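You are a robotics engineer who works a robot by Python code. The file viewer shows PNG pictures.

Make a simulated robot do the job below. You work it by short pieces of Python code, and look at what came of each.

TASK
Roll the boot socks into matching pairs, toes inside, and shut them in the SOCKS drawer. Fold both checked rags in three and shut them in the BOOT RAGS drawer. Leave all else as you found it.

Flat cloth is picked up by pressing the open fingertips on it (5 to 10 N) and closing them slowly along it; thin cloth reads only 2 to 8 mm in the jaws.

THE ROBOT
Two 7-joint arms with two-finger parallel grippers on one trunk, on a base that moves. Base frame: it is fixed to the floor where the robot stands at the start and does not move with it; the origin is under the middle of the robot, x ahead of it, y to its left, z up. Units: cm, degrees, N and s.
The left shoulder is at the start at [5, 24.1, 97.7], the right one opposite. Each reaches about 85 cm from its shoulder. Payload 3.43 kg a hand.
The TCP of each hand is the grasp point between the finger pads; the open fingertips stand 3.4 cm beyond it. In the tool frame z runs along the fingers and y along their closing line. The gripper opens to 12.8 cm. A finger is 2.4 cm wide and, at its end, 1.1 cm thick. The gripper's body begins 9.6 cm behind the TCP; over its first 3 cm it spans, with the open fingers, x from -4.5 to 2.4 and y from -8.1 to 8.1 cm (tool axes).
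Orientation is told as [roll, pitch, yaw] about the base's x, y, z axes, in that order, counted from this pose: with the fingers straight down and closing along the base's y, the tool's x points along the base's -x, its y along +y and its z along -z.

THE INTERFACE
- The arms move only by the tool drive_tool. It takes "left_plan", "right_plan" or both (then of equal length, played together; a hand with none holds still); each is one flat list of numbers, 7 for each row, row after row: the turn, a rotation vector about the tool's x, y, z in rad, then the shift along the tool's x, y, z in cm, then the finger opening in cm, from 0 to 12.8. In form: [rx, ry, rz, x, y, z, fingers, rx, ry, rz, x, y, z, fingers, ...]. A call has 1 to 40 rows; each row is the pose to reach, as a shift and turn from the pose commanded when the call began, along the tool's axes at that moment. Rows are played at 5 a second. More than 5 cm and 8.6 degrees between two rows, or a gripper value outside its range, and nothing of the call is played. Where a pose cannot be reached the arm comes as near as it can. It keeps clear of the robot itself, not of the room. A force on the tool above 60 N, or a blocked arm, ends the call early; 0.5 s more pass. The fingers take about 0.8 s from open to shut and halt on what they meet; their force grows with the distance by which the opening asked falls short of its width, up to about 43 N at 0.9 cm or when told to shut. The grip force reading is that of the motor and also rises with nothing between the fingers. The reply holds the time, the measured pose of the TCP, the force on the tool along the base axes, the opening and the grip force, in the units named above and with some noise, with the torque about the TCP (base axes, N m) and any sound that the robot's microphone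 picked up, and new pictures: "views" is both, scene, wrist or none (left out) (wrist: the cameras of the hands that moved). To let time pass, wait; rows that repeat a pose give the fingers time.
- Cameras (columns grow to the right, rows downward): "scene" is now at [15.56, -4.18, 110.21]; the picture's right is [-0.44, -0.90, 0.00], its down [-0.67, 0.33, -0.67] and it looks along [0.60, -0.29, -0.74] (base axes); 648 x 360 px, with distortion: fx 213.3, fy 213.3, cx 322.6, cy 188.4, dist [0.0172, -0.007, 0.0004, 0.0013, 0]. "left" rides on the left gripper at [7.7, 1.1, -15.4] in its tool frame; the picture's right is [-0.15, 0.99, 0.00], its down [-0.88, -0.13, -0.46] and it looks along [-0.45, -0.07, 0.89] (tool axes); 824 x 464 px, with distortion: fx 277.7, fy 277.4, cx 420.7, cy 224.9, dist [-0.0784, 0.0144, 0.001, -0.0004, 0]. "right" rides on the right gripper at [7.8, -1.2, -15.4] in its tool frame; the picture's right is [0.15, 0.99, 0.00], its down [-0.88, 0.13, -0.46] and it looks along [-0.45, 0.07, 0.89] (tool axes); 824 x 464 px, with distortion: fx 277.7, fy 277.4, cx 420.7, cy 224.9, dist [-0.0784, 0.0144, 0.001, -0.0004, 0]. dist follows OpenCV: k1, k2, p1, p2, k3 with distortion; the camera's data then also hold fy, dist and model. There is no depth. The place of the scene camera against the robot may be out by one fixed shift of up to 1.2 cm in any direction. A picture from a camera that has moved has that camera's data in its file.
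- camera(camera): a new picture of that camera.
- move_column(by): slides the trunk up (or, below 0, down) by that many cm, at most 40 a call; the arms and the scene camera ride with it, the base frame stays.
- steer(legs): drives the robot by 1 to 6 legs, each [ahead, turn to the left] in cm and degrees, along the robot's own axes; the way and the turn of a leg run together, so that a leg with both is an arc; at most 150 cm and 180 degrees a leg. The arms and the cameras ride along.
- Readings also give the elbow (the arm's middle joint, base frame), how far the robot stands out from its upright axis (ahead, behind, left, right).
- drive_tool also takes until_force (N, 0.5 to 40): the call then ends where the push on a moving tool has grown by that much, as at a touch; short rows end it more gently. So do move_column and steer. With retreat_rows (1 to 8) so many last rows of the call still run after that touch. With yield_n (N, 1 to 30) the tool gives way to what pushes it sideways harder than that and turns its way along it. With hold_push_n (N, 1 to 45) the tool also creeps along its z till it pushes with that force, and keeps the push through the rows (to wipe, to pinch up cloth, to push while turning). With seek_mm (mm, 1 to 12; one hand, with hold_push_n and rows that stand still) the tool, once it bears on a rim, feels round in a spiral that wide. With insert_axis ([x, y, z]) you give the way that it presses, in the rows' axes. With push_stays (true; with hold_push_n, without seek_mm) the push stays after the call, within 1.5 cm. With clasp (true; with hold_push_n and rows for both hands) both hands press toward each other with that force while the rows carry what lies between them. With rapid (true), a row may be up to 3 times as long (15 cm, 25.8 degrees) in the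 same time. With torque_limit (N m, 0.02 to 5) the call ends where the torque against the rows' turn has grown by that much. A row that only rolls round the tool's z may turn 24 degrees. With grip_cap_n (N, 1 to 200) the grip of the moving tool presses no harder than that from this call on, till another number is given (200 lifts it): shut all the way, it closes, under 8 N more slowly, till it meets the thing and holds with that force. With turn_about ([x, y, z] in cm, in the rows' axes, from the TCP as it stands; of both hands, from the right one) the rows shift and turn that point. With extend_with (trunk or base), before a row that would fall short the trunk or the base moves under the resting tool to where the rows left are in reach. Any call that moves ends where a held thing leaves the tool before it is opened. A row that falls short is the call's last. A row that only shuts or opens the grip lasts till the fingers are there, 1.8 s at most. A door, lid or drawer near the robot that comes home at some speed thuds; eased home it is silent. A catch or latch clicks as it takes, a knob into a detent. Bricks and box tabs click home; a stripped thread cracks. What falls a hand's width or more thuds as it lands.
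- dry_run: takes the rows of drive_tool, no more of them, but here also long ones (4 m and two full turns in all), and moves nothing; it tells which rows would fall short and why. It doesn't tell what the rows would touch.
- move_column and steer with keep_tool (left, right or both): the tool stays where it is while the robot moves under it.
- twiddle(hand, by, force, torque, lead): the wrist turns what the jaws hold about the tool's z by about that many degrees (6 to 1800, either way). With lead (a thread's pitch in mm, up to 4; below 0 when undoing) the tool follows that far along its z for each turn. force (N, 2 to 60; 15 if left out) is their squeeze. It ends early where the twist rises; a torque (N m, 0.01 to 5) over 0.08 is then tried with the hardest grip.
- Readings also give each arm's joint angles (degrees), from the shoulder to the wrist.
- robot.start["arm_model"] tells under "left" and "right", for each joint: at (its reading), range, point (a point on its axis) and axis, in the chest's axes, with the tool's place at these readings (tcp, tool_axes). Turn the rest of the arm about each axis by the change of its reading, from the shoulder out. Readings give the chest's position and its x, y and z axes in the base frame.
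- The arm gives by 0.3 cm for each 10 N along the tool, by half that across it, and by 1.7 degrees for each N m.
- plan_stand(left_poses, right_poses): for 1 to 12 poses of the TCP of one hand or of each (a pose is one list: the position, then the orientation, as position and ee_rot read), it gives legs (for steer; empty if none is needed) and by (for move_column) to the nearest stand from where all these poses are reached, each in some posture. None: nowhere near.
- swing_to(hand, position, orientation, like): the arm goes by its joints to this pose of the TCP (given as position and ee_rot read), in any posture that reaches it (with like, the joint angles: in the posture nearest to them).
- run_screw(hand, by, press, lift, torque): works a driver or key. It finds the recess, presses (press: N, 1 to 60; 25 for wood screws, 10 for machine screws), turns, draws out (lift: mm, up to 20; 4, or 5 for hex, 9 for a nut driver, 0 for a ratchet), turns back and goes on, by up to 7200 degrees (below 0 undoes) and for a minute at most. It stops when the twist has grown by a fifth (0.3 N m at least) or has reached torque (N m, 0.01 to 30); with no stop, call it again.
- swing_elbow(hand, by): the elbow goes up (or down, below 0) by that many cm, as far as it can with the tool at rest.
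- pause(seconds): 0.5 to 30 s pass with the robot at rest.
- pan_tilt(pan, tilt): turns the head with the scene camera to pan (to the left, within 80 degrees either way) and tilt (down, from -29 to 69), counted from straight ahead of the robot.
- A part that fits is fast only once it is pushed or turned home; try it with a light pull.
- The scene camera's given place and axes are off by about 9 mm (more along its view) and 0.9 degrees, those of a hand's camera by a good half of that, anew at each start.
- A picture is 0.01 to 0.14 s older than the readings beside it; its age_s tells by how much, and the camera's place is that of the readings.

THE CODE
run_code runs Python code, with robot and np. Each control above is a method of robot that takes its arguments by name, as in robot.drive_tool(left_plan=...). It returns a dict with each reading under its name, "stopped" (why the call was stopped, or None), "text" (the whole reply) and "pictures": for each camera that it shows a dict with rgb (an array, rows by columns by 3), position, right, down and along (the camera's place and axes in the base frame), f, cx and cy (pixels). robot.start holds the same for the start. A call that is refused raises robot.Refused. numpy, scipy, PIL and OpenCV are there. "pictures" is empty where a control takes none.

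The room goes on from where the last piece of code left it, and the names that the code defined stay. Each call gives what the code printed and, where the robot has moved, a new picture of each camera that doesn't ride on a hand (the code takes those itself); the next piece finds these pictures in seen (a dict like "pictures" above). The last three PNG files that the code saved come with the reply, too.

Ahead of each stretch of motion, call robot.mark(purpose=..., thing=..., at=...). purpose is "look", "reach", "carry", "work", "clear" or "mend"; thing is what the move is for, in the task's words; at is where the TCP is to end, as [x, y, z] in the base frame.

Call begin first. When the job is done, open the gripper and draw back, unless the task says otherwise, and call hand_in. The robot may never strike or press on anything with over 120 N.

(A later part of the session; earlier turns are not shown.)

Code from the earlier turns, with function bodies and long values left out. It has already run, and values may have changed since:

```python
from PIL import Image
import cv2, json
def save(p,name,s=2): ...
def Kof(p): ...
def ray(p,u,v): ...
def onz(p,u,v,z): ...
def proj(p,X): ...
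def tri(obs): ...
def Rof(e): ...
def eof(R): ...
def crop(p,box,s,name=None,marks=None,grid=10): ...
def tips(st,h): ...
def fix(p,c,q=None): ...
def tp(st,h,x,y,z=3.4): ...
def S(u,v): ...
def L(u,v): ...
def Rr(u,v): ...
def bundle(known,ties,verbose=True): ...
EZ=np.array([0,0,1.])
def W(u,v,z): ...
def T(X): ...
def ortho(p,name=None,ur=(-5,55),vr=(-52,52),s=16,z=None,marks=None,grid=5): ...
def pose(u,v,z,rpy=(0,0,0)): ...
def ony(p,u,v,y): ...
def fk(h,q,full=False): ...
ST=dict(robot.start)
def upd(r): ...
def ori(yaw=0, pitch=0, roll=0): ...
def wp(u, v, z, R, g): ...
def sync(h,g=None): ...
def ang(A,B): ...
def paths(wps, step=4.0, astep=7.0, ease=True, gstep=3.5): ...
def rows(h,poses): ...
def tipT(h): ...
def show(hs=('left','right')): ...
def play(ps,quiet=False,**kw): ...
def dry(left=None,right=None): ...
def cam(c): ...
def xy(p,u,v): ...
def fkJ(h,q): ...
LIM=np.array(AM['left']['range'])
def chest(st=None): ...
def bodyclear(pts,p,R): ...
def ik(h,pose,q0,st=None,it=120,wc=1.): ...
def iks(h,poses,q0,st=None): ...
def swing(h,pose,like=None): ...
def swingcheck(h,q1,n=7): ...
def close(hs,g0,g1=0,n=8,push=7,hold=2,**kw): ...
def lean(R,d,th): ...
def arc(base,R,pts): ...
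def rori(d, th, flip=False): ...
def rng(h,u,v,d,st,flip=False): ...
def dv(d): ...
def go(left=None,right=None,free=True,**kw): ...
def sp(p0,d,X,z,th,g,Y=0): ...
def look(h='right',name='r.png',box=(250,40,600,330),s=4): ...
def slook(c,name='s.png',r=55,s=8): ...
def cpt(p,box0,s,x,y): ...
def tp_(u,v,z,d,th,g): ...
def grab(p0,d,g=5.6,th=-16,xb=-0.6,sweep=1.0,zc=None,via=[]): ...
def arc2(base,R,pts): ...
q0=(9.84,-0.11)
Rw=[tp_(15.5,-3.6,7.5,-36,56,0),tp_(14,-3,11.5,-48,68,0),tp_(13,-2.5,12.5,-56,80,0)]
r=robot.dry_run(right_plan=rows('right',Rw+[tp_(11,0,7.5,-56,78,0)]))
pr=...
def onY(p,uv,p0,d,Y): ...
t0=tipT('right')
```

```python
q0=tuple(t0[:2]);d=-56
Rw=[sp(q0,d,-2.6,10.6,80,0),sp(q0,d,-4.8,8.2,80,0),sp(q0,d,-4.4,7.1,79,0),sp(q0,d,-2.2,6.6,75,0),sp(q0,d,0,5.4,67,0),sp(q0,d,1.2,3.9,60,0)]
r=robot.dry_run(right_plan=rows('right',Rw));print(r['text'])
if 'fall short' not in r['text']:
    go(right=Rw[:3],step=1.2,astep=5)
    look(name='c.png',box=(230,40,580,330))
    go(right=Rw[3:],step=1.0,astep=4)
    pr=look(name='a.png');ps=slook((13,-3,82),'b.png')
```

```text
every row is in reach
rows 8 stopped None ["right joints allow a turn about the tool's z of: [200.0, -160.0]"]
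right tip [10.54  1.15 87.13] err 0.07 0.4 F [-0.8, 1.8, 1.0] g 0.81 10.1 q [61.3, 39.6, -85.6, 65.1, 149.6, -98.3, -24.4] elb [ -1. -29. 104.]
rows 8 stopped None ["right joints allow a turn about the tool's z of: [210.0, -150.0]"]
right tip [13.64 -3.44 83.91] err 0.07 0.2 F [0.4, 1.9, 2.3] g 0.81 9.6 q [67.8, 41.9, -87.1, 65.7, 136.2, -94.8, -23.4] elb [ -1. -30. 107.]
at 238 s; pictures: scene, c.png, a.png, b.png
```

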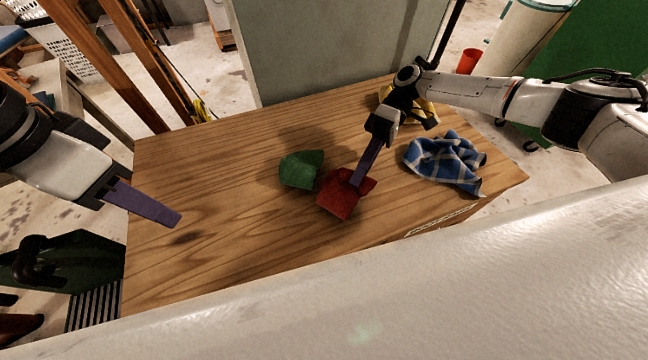

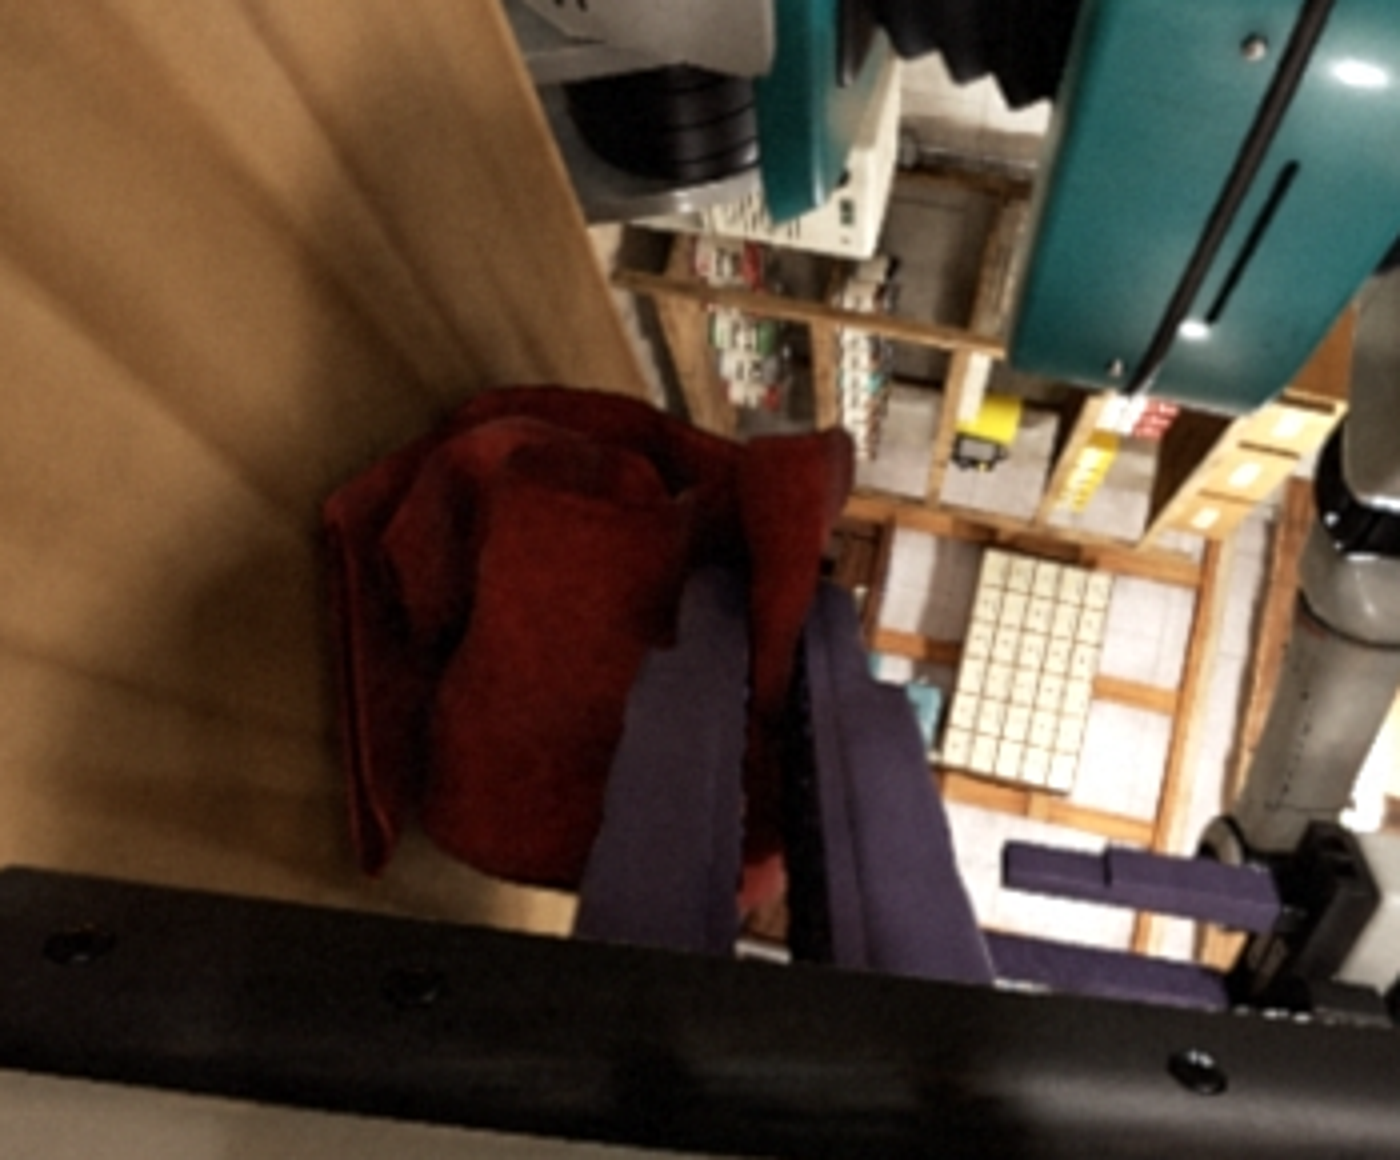

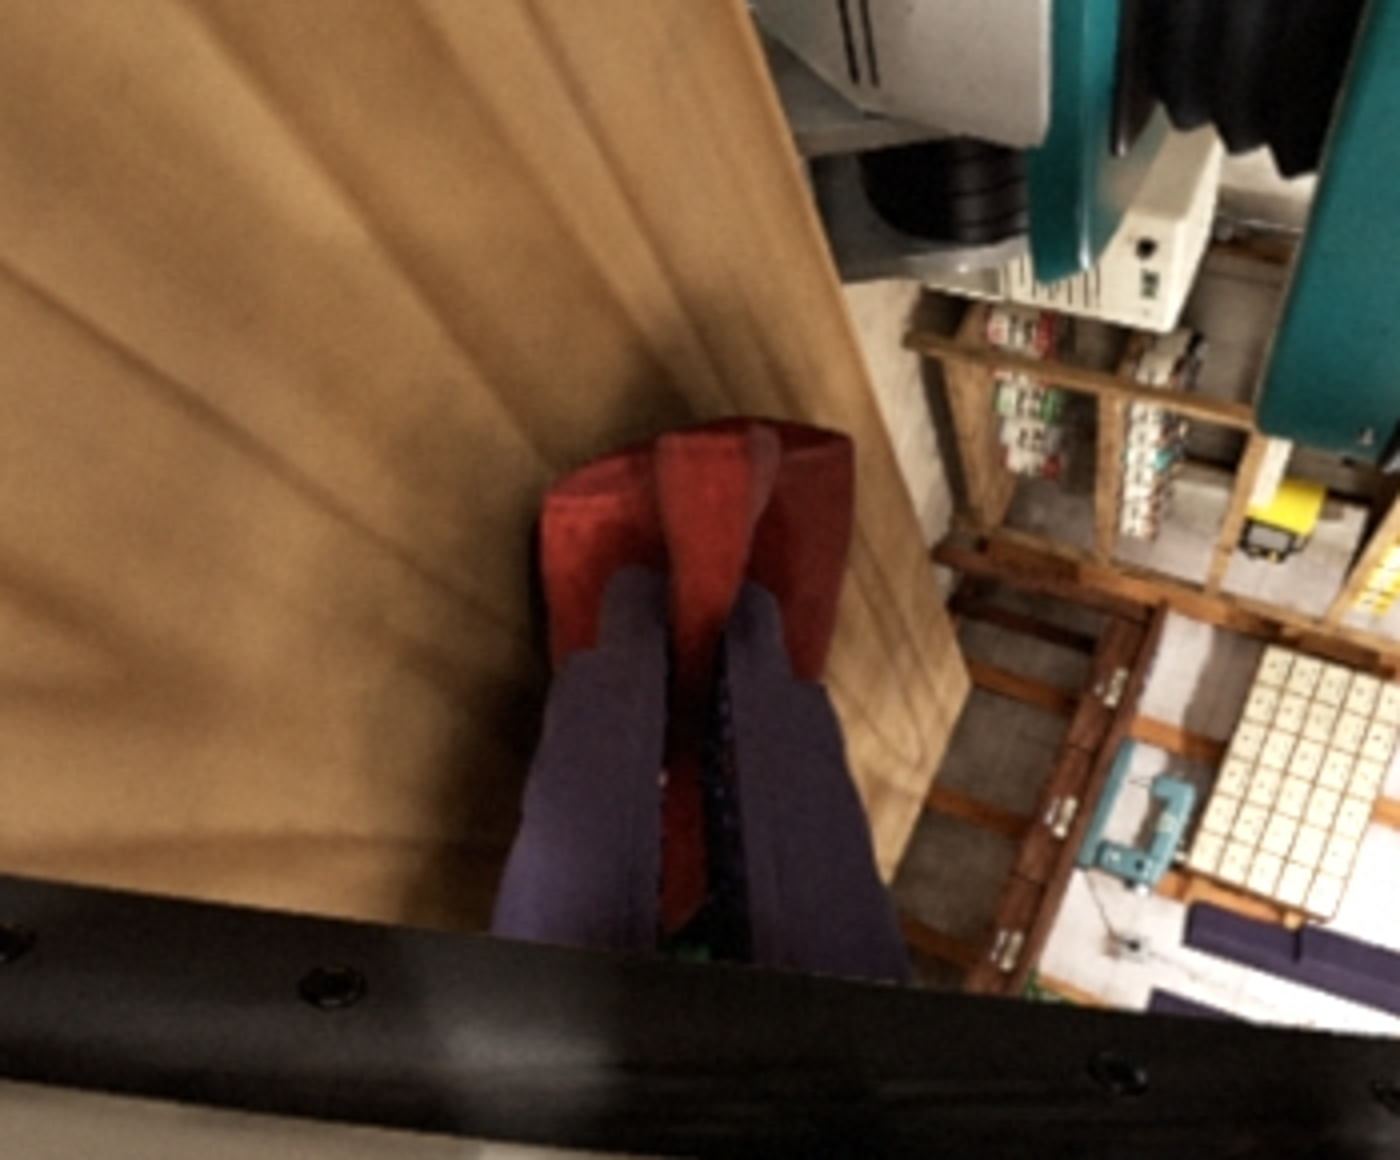

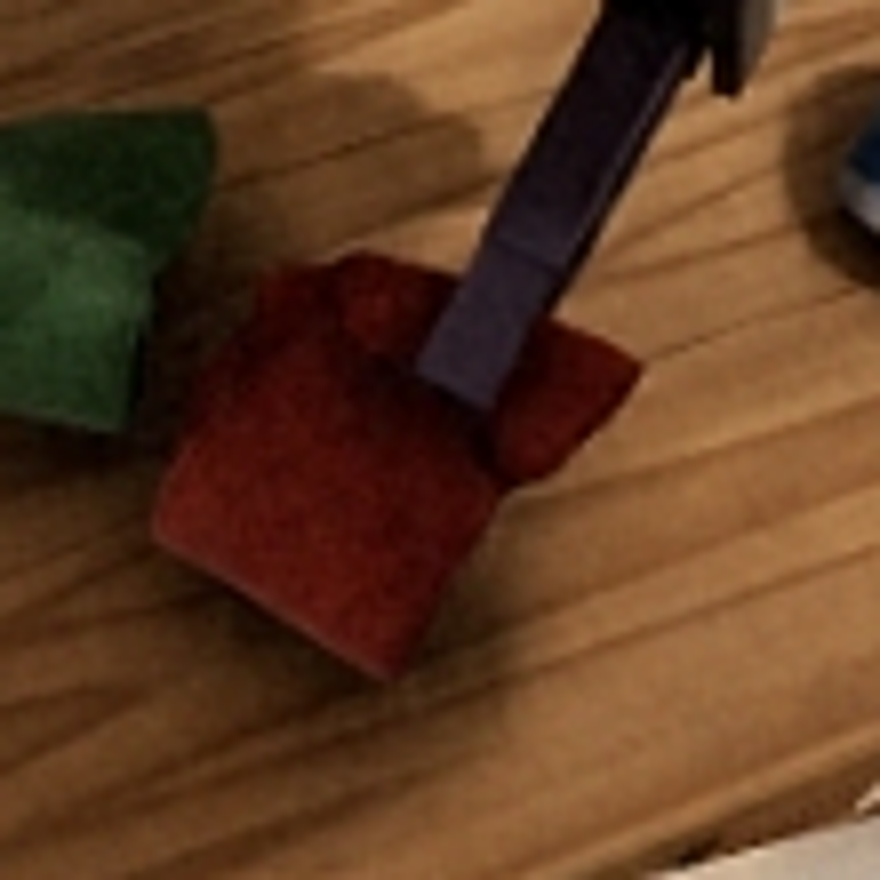

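```python
Rw=[sp(q0,d,4.6,5.8,57,2.6),tp_(14,-10,8,-80,58,6),tp_(10,-10,6,-112,64,9)]
r=robot.dry_run(right_plan=rows('right',Rw));print(r['text'])
if 'fall short' not in r['text']:
    robot.mark(purpose='look',thing='end of the red roll',at=list(Rw[-1][0]))
    go(right=[sp(q0,d,1.5,3.8,59,2.4)],hold=2,quiet=True)
    go(right=Rw,step=2.5)
    pr=look(name='a.png',box=(290,60,560,280),s=6);ps=slook((13,-3,82),'b.png')
```

```text
every row is in reach
rows 12 stopped None ["right joints allow a turn about the tool's z of: [190.0, -150.0]"]
right tip [ 10.02 -10.07  85.99] err 0.07 0.6 F [1.8, 1.2, -0.7] g 9.04 0.1 q [50.7, 90.0, -86.5, 111.6, 160.3, -42.8, -21.1] elb [-23. -39. 115.]
at 242 s; pictures: scene, a.png, b.png
```

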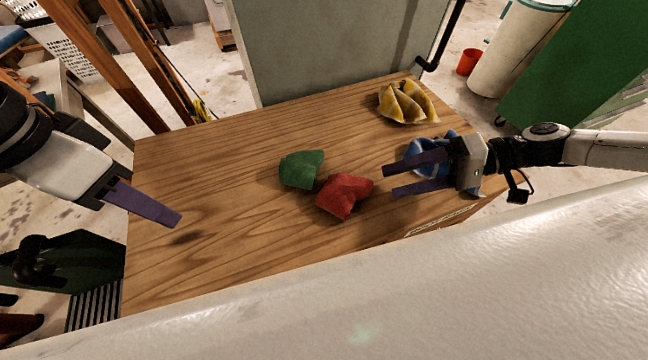

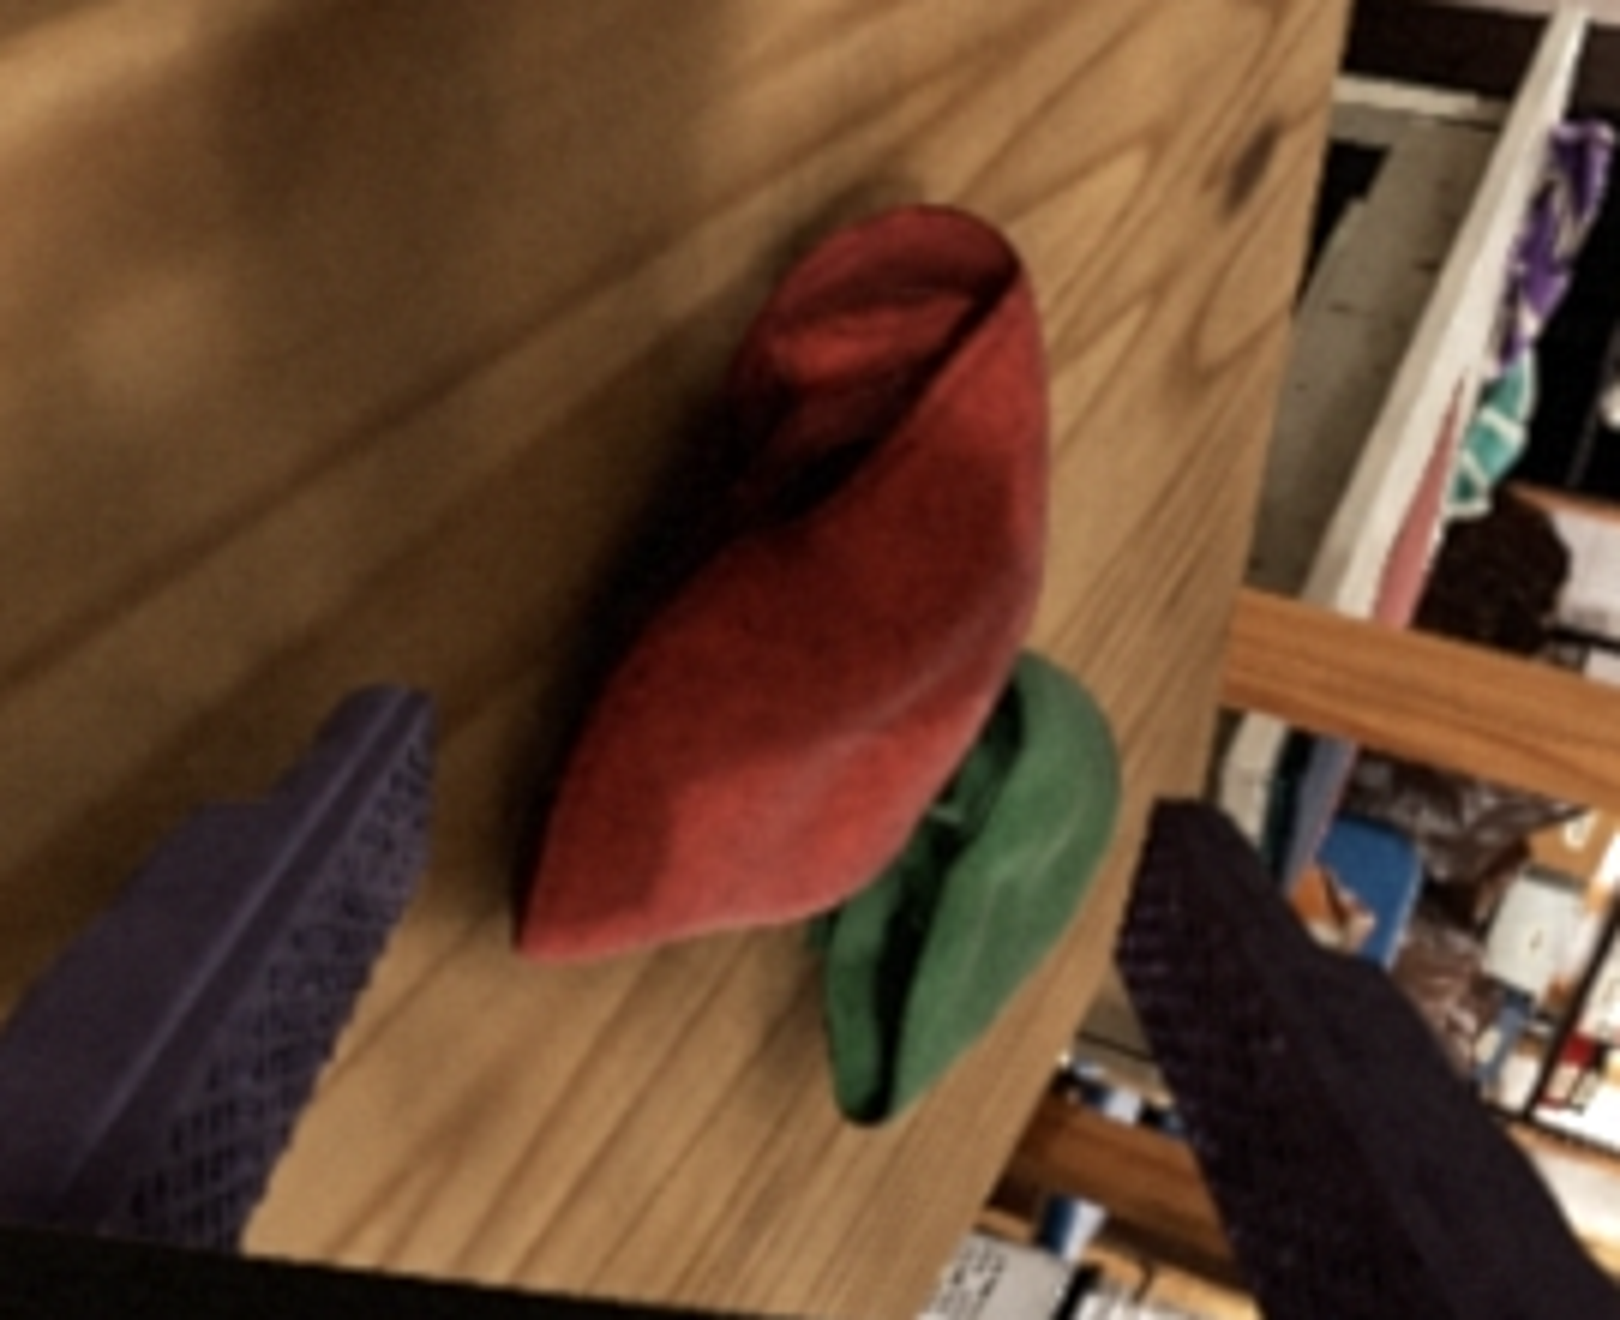

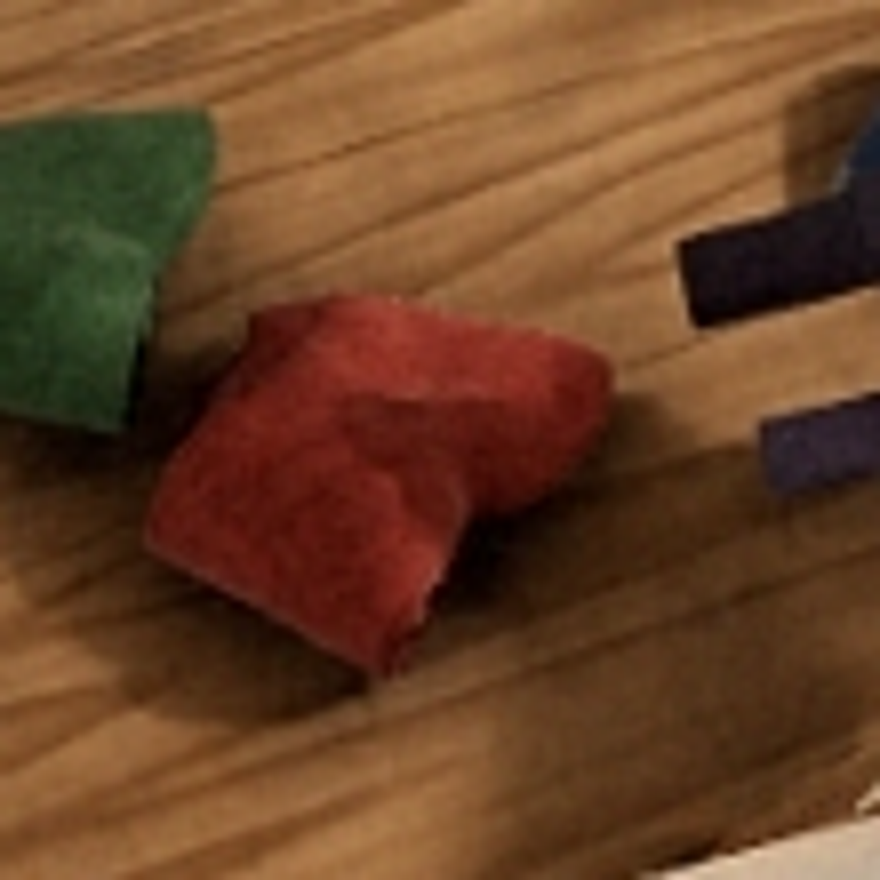

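```python
def avg(c,n=6):
    ps_=[cam(c) for i in range(n)];p=dict(ps_[0]);p['f32']=np.mean([q['rgb'].astype('f4') for q in ps_],0);p['rgb']=p['f32'].round().astype('u1');return p
def level(p,c,name,half=8,size=1100,gam=.5):
    # upright virtual view toward table point c
    o=p['position'];a=W(*c)-o;D=np.linalg.norm(a);a/=D;r=np.cross(a,EZ);r/=np.linalg.norm(r);dn=np.cross(a,r)
    x,y=np.meshgrid(np.linspace(-half,half,size),np.linspace(-half*.7,half*.7,int(size*.7)))
    Xw=o+a*D+x[...,None]*r+y[...,None]*dn
    uv=proj(p,Xw.reshape(-1,3)).reshape(*x.shape,2).astype('f4')
    im=cv2.remap(p.get('f32',p['rgb'].astype('f4')),uv[...,0],uv[...,1],cv2.INTER_CUBIC)
    Image.fromarray((255*np.clip(im/200,0,1)**gam).astype('u1')).save(name)
pr=avg('right')
level(pr,(9.5,-2.5,82),'a.png');level(pr,(23,2.5,82),'b.png')
```

```text
at 242 s; pictures: a.png, b.png
```

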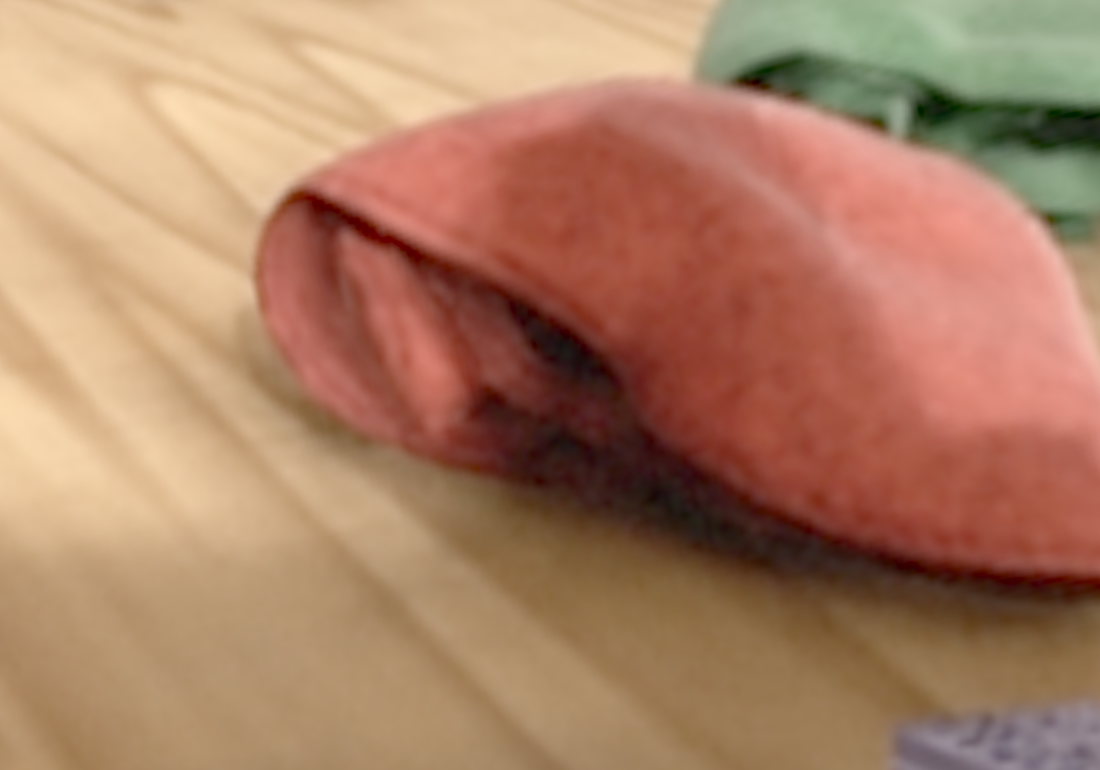

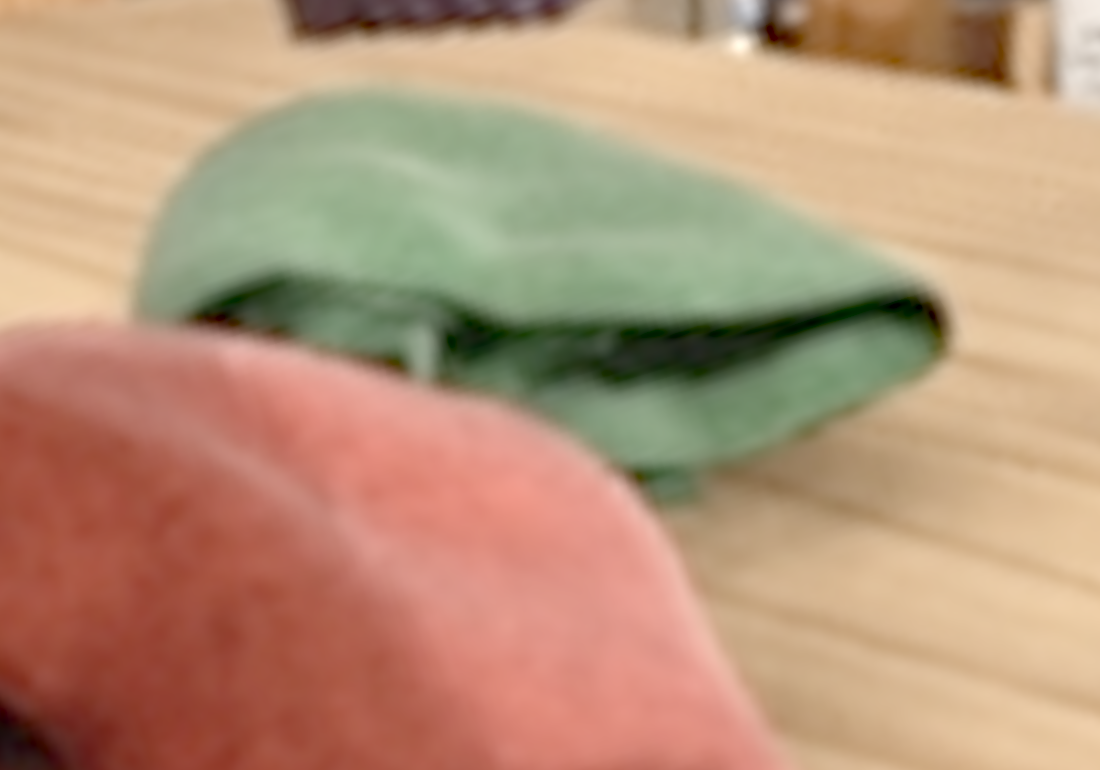

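```python
Lw=[wp(12,16,95,ori(-95,30),9),wp(10,1.5,89.5,ori(-135,52),11)]
Rw=[tp_(11,-14,12,-100,50,9),tp_(16,-22,16,-80,25,9)]
r=robot.dry_run(left_plan=rows('left',Lw),right_plan=rows('right',Rw));print(r['text'])
if 'fall short' not in r['text']:
    robot.mark(purpose='look',thing='other end of the red roll',at=list(Lw[-1][0]))
    go(left=Lw,right=Rw)
    pl=avg('left');save(pl,'l.png',1)
    level(pl,(15,2.5,82),'a.png')
```

```text
every row is in reach
rows 16 stopped None ["left joints allow a turn about the tool's z of: [100.0, -270.0]", "right joints allow a turn about the tool's z of: [170.0, -180.0]"]
left tip [ 9.99  1.47 89.41] err 0.09 0.2 F [1.5, -4.1, 1.7] g 10.91 0.0 q [67.6, 18.1, -77.1, 85.6, 116.2, -71.9, -69.8] elb [ 14.  44. 105.]
right tip [ 16.04 -21.99  95.97] err 0.07 0.4 F [1.6, 2.9, -0.3] g 9.04 0.0 q [82.5, 67.9, -72.0, 87.2, 112.3, -99.4, 5.9] elb [-11. -37. 115.]
at 246 s; pictures: scene, l.png, a.png
```

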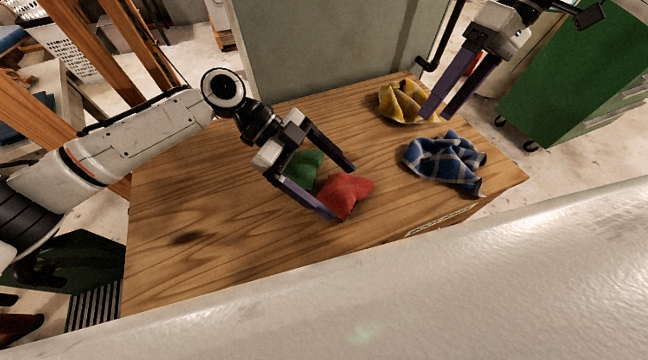

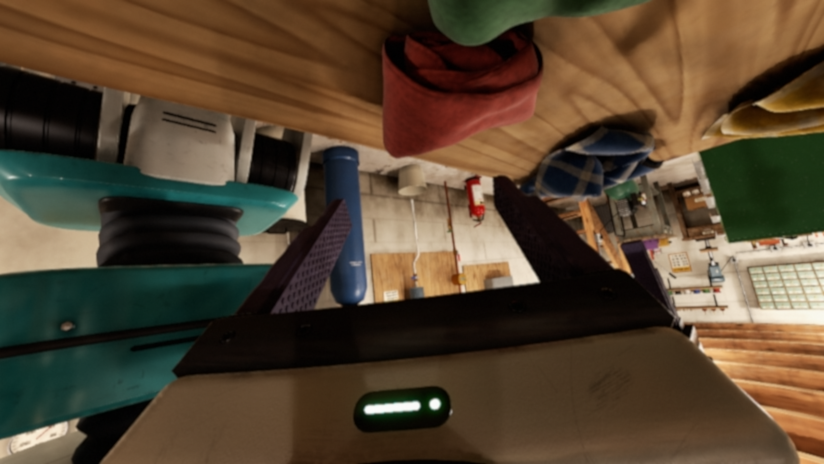

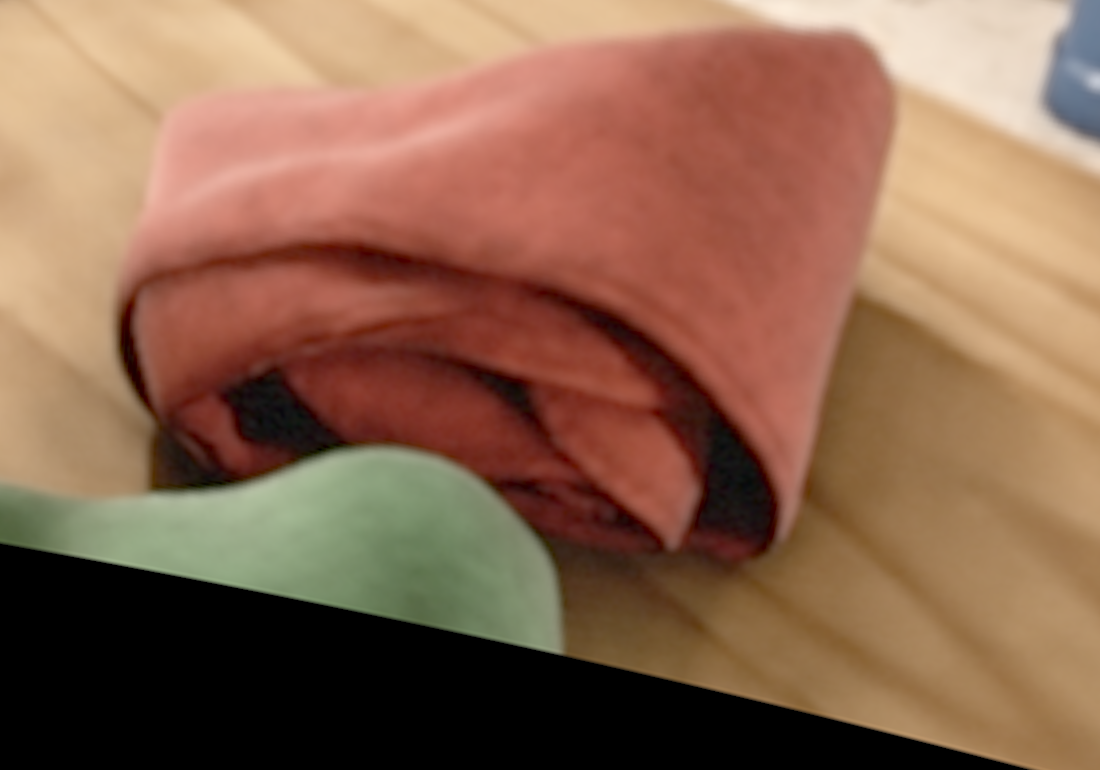

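```python
import inspect
show()
print(ST.keys())
p=cam('scene'); save(p,'s0.png',2)
```

```text
left tip [ 9.99  1.47 89.41] err 0.09 0.2 F [1.5, -4.1, 1.7] g 10.91 0.0 q [67.6, 18.1, -77.1, 85.6, 116.2, -71.9, -69.8] elb [ 14.  44. 105.]
right tip [ 16.04 -21.99  95.97] err 0.07 0.4 F [1.6, 2.9, -0.3] g 9.04 0.0 q [82.5, 67.9, -72.0, 87.2, 112.3, -99.4, 5.9] elb [-11. -37. 115.]
dict_keys(['stopped', 'text', 'clock', 'left_position', 'left_ee_rot', 'left_contact_force', 'left_wrist_torque', 'left_grip_width', 'left_grasp_force', 'left_joint angles', 'left_elbow', 'right_position', 'right_ee_rot', 'right_contact_force', 'right_wrist_torque', 'right_grip_width', 'right_grasp_force', 'right_joint angles', 'right_elbow', 'trunk travel left (down, up)', 'robot x, y, heading', 'stands out', 'chest position', 'chest axes', 'head pan, tilt', 'pictures', 'arm_model', "left joints allow a turn about the tool's z of", "right joints allow a turn about the tool's z of", 'stopped in row 8 (left hand)', 'left_mean force', 'right_mean force'])
at 246 s; pictures: s0.png
```

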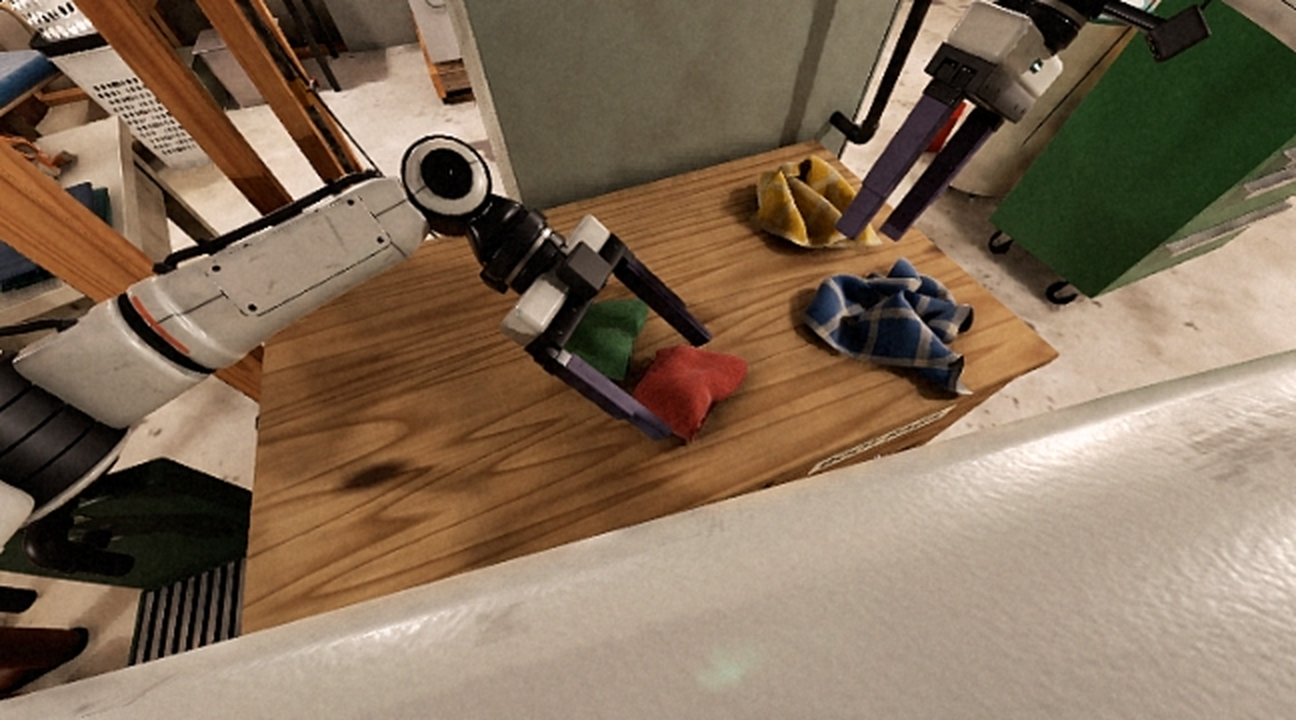

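```python
print(ST['robot x, y, heading'],ST['stands out'],ST['chest position'],T(ST['chest position']),ST['trunk travel left (down, up)'])
```

```text
[30.37, 0.17, -22.9] [54.0, 28.0, 38.0, 58.0] [30.21, -0.12, 115.94] [-22.92  16.82 115.94] [-33.0, 7.1]
at 246 s; pictures: none, as the robot has not moved
```

```python
pl=avg('left');pr=avg('right');psn=avg('scene')
save(pl,'l.png',2);save(pr,'r.png',2)
ortho(psn,'o.png',ur=(0,36),vr=(-16,20),s=26,z=82.5)
```

```text
at 246 s; pictures: l.png, r.png, o.png
```

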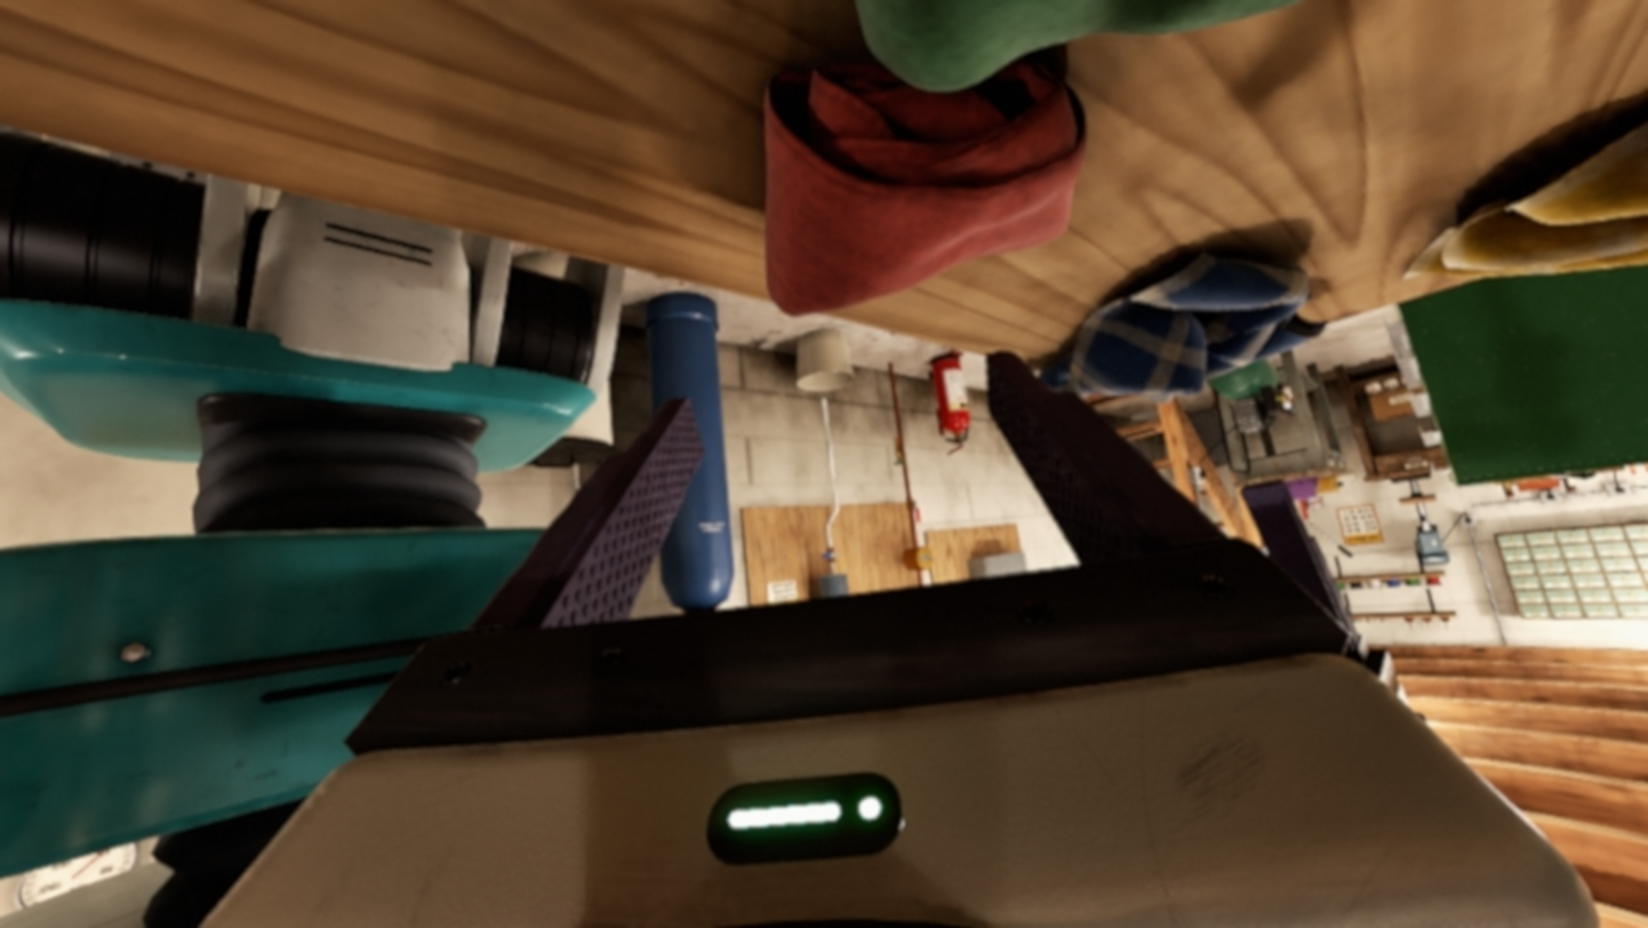

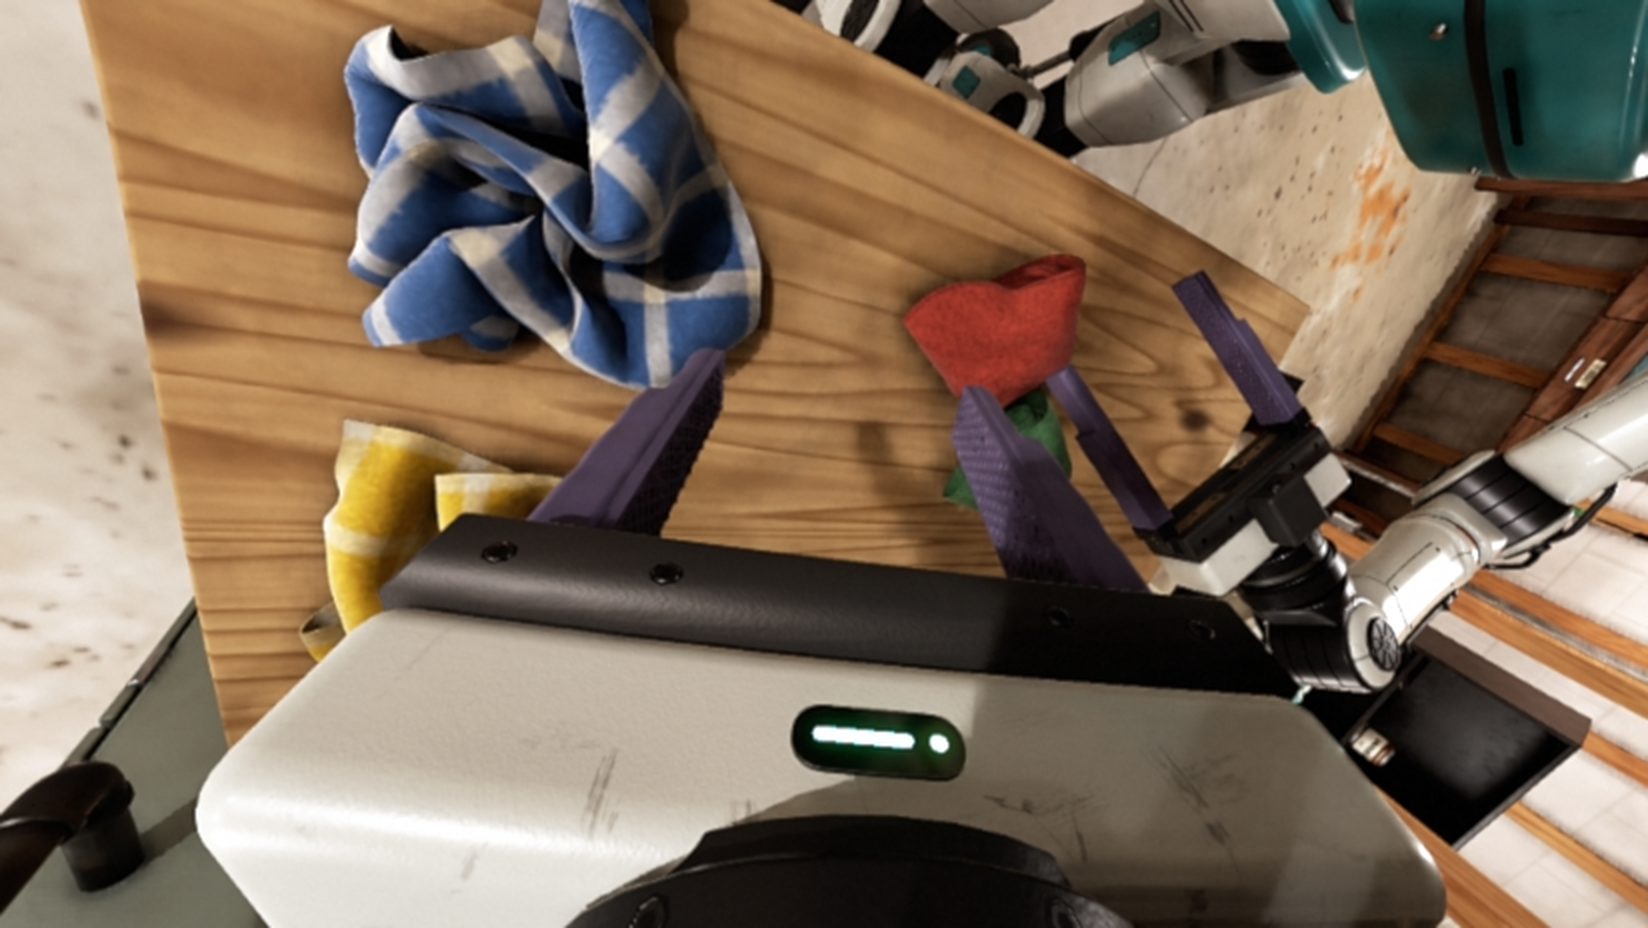

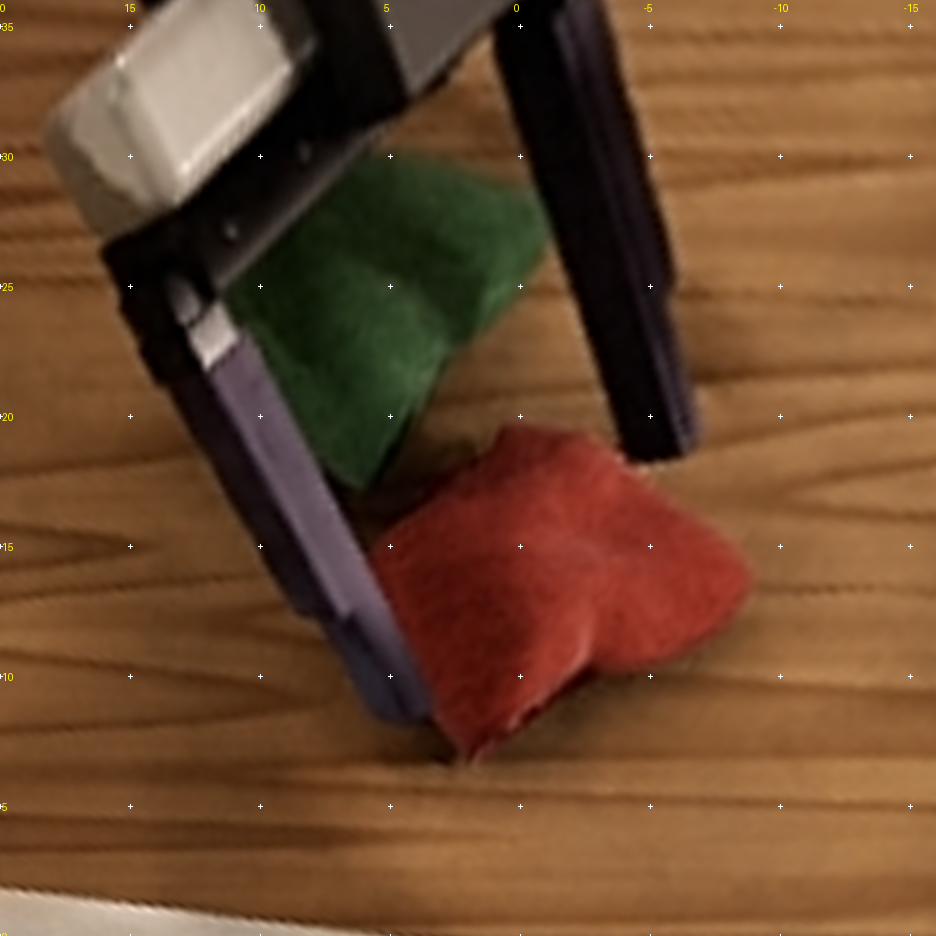

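```python
print(LIM)
def Rh(p,yaw=-90): return lean(ori(yaw),[1,0,0],p)
ql=np.array(ST['left_joint angles']);qr=np.array(ST['right_joint angles'])
print('green now');iks('right',[wp(24.5,5.5,80.3,rori(-35,0),12.8)],qr)
for st in [(-45,0,0,116),(-45,-3,0,108),(-46,3,0,110)]:
    print(st)
    iks('left',[wp(-8,18,70,Rh(55),5),wp(-1,18,61.7,Rh(60),5),wp(-11,18,61.7,Rh(60),5),wp(-21,18,61.7,Rh(60),5)],ql,st)
    iks('right',[wp(-9,22,85,ori(70,10),3),wp(-9,22,65,ori(70,10),3),wp(12,-1.5,80.6,ori(34,20),12),wp(-9,8,65,ori(70,10),3)],qr,st)
```

```text
[[ -66.  170.]
 [ -23.  147.]
 [-147.  147.]
 [   2.  144.]
 [-164.  164.]
 [-115.  115.]
 [-172.  172.]]
green now
right [ 83.  18. -96.  84.  84. -81.   4.] err 0.0 0.0 body 14.5 elb [  8. -19. 112.]
(-45, 0, 0, 116)
left [ -0.  47. -69. 123. -42. -69.  -0.] err 0.0 0.0 body 4.0 elb [-39.  45.  93.]
left [  1.  35. -63.  95. -52. -52.   9.] err 0.0 0.0 body 6.1 elb [-39.  40.  90.]
left [-11.  38. -65. 102. -65. -59.  16.] err 0.0 0.0 body 4.0 elb [-44.  42.  91.]
left [-20.  40. -72. 102. -76. -68.  24.] err 0.0 0.0 body 4.0 elb [-48.  43.  92.]
right [ 83. -18. -91.  74.  79. -80.  23.] err 0.0 0.0 body 5.4 elb [-11. -12. 112.]
right [ 50. -22. -89.  52.  49. -70.   8.] err 0.0 0.0 body 2.7 elb [-19. -11.  98.]
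right [ 71.  19. -81.  82.  63. -72.  29.] err 0.0 0.0 body 14.5 elb [-11. -32. 107.]
right [ 50.   6. -89.  86.  48. -74.  12.] err 0.0 0.0 body 10.9 elb [-16. -26.  96.]
(-45, -3, 0, 108)
left [  4.  58. -68. 140. -33. -75.  -4.] err 0.0 0.0 body 7.0 elb [-38.  47.  90.]
left [  2.  47. -61. 114. -41. -58.   1.] err 0.0 0.0 body 8.4 elb [-38.  43.  86.]
left [-13.  51. -64. 121. -57. -64.   9.] err 0.0 0.0 body 7.0 elb [-44.  44.  87.]
left [-22.  53. -73. 122. -73. -73.  18.] err 0.0 0.0 body 7.0 elb [-47.  45.  89.]
right [ 97. -22. -90.  65.  94. -81.  20.] err 2.4 2.5 body 4.4 elb [-12. -14. 111.]
right [ 61. -22. -90.  56.  59. -76.  13.] err 4.3 3.6 body 3.6 elb [-16. -14.  94.]
right [ 85.  15. -86.  81.  74. -75.  33.] err 0.0 0.0 body 13.8 elb [-10. -33. 105.]
right [ 64.   2. -94.  91.  61. -77.  21.] err 0.0 0.0 body 10.2 elb [-12. -26.  94.]
(-46, 3, 0, 110)
left [ -3.  41. -62. 132. -37. -76. -15.] err 0.0 0.0 body 1.0 elb [-41.  46.  85.]
left [ -0.  33. -57. 107. -45. -57.  -6.] err 0.0 0.0 body 5.7 elb [-40.  42.  83.]
left [-13.  36. -62. 114. -59. -63.   1.] err 0.0 0.0 body 1.0 elb [-46.  44.  84.]
left [-22.  40. -71. 115. -73. -71.  11.] err 0.0 0.0 body 1.0 elb [-50.  45.  86.]
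right [ 94. -12. -91.  80.  91. -79.  23.] err 0.0 0.0 body 7.0 elb [-11. -12. 112.]
right [ 59. -14. -90.  69.  57. -76.  14.] err 0.0 0.0 body 5.8 elb [-16. -12.  95.]
right [ 81.  24. -84.  85.  72. -74.  28.] err 0.0 0.0 body 15.8 elb [-12. -32. 105.]
right [ 61.  13. -92.  97.  58. -76.  17.] err 0.0 0.0 body 12.8 elb [-14. -26.  95.]
at 246 s; pictures: none, as the robot has not moved
```

```python
Lw=[wp(9,12,95,ori(-125,42),8),wp(9,34,96,Rh(40,-100),5)]
Rw=[wp(19,-13,96,rori(-62,14),11),wp(24,5,90.5,rori(-36,0),12.8)]
iks('left',Lw,ql);iks('right',Rw,qr)
robot.mark(purpose='reach',thing='green boot socks',at=[float(x) for x in W(24.3,5.5,83.7)])
go(left=Lw,right=Rw)
pr=avg('right');psn=avg('scene')
ortho(pr,'r.png',ur=(8,38),vr=(-10,20),s=30,z=82,marks=[(24,5)])
ortho(psn,'o.png',ur=(0,36),vr=(-16,20),s=26,z=82)
```

```text
left [ 70.  38. -68. 113. 109. -76. -47.] err 0.0 0.0 body 19.1 elb [ 11.  55. 108.]
left [ 117.   72. -108.  143.   62.  -98.   13.] err 19.2 37.1 body 16.5 elb [ -1.  67. 121.]
right [105.  52. -99.  93. 113. -91.   5.] err 0.0 0.0 body 21.8 elb [ -4. -33. 121.]
right [ 99.  20. -99.  88.  98. -85.   6.] err 0.0 0.0 body 14.9 elb [  7. -20. 120.]
rows 15 stopped None ['left hand out of reach, approached as far as the arm can: row 9 (row 9: joint 4 at its end (1 is at the shoulder); short by 1.9 cm and 6.0 degrees)', "left joints allow a turn about the tool's z of: [150.0, -190.0]", "right joints allow a turn about the tool's z of: [160.0, -180.0]"]
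left tip [ 8.87 23.13 95.17] err 9.66 41.6 F [1.0, -3.0, 0.7] g 6.51 0.1 q [87.5, 60.4, -76.3, 143.8, 93.1, -73.9, -22.8] elb [  5.  64. 115.]
right tip [22.26 -1.74 94.45] err 8.24 14.2 F [0.6, -0.4, 1.2] g 11.75 0.1 q [88.7, 32.7, -78.1, 91.4, 95.7, -99.0, 10.9] elb [  4. -26. 116.]
at 248 s; pictures: scene, r.png, o.png
```

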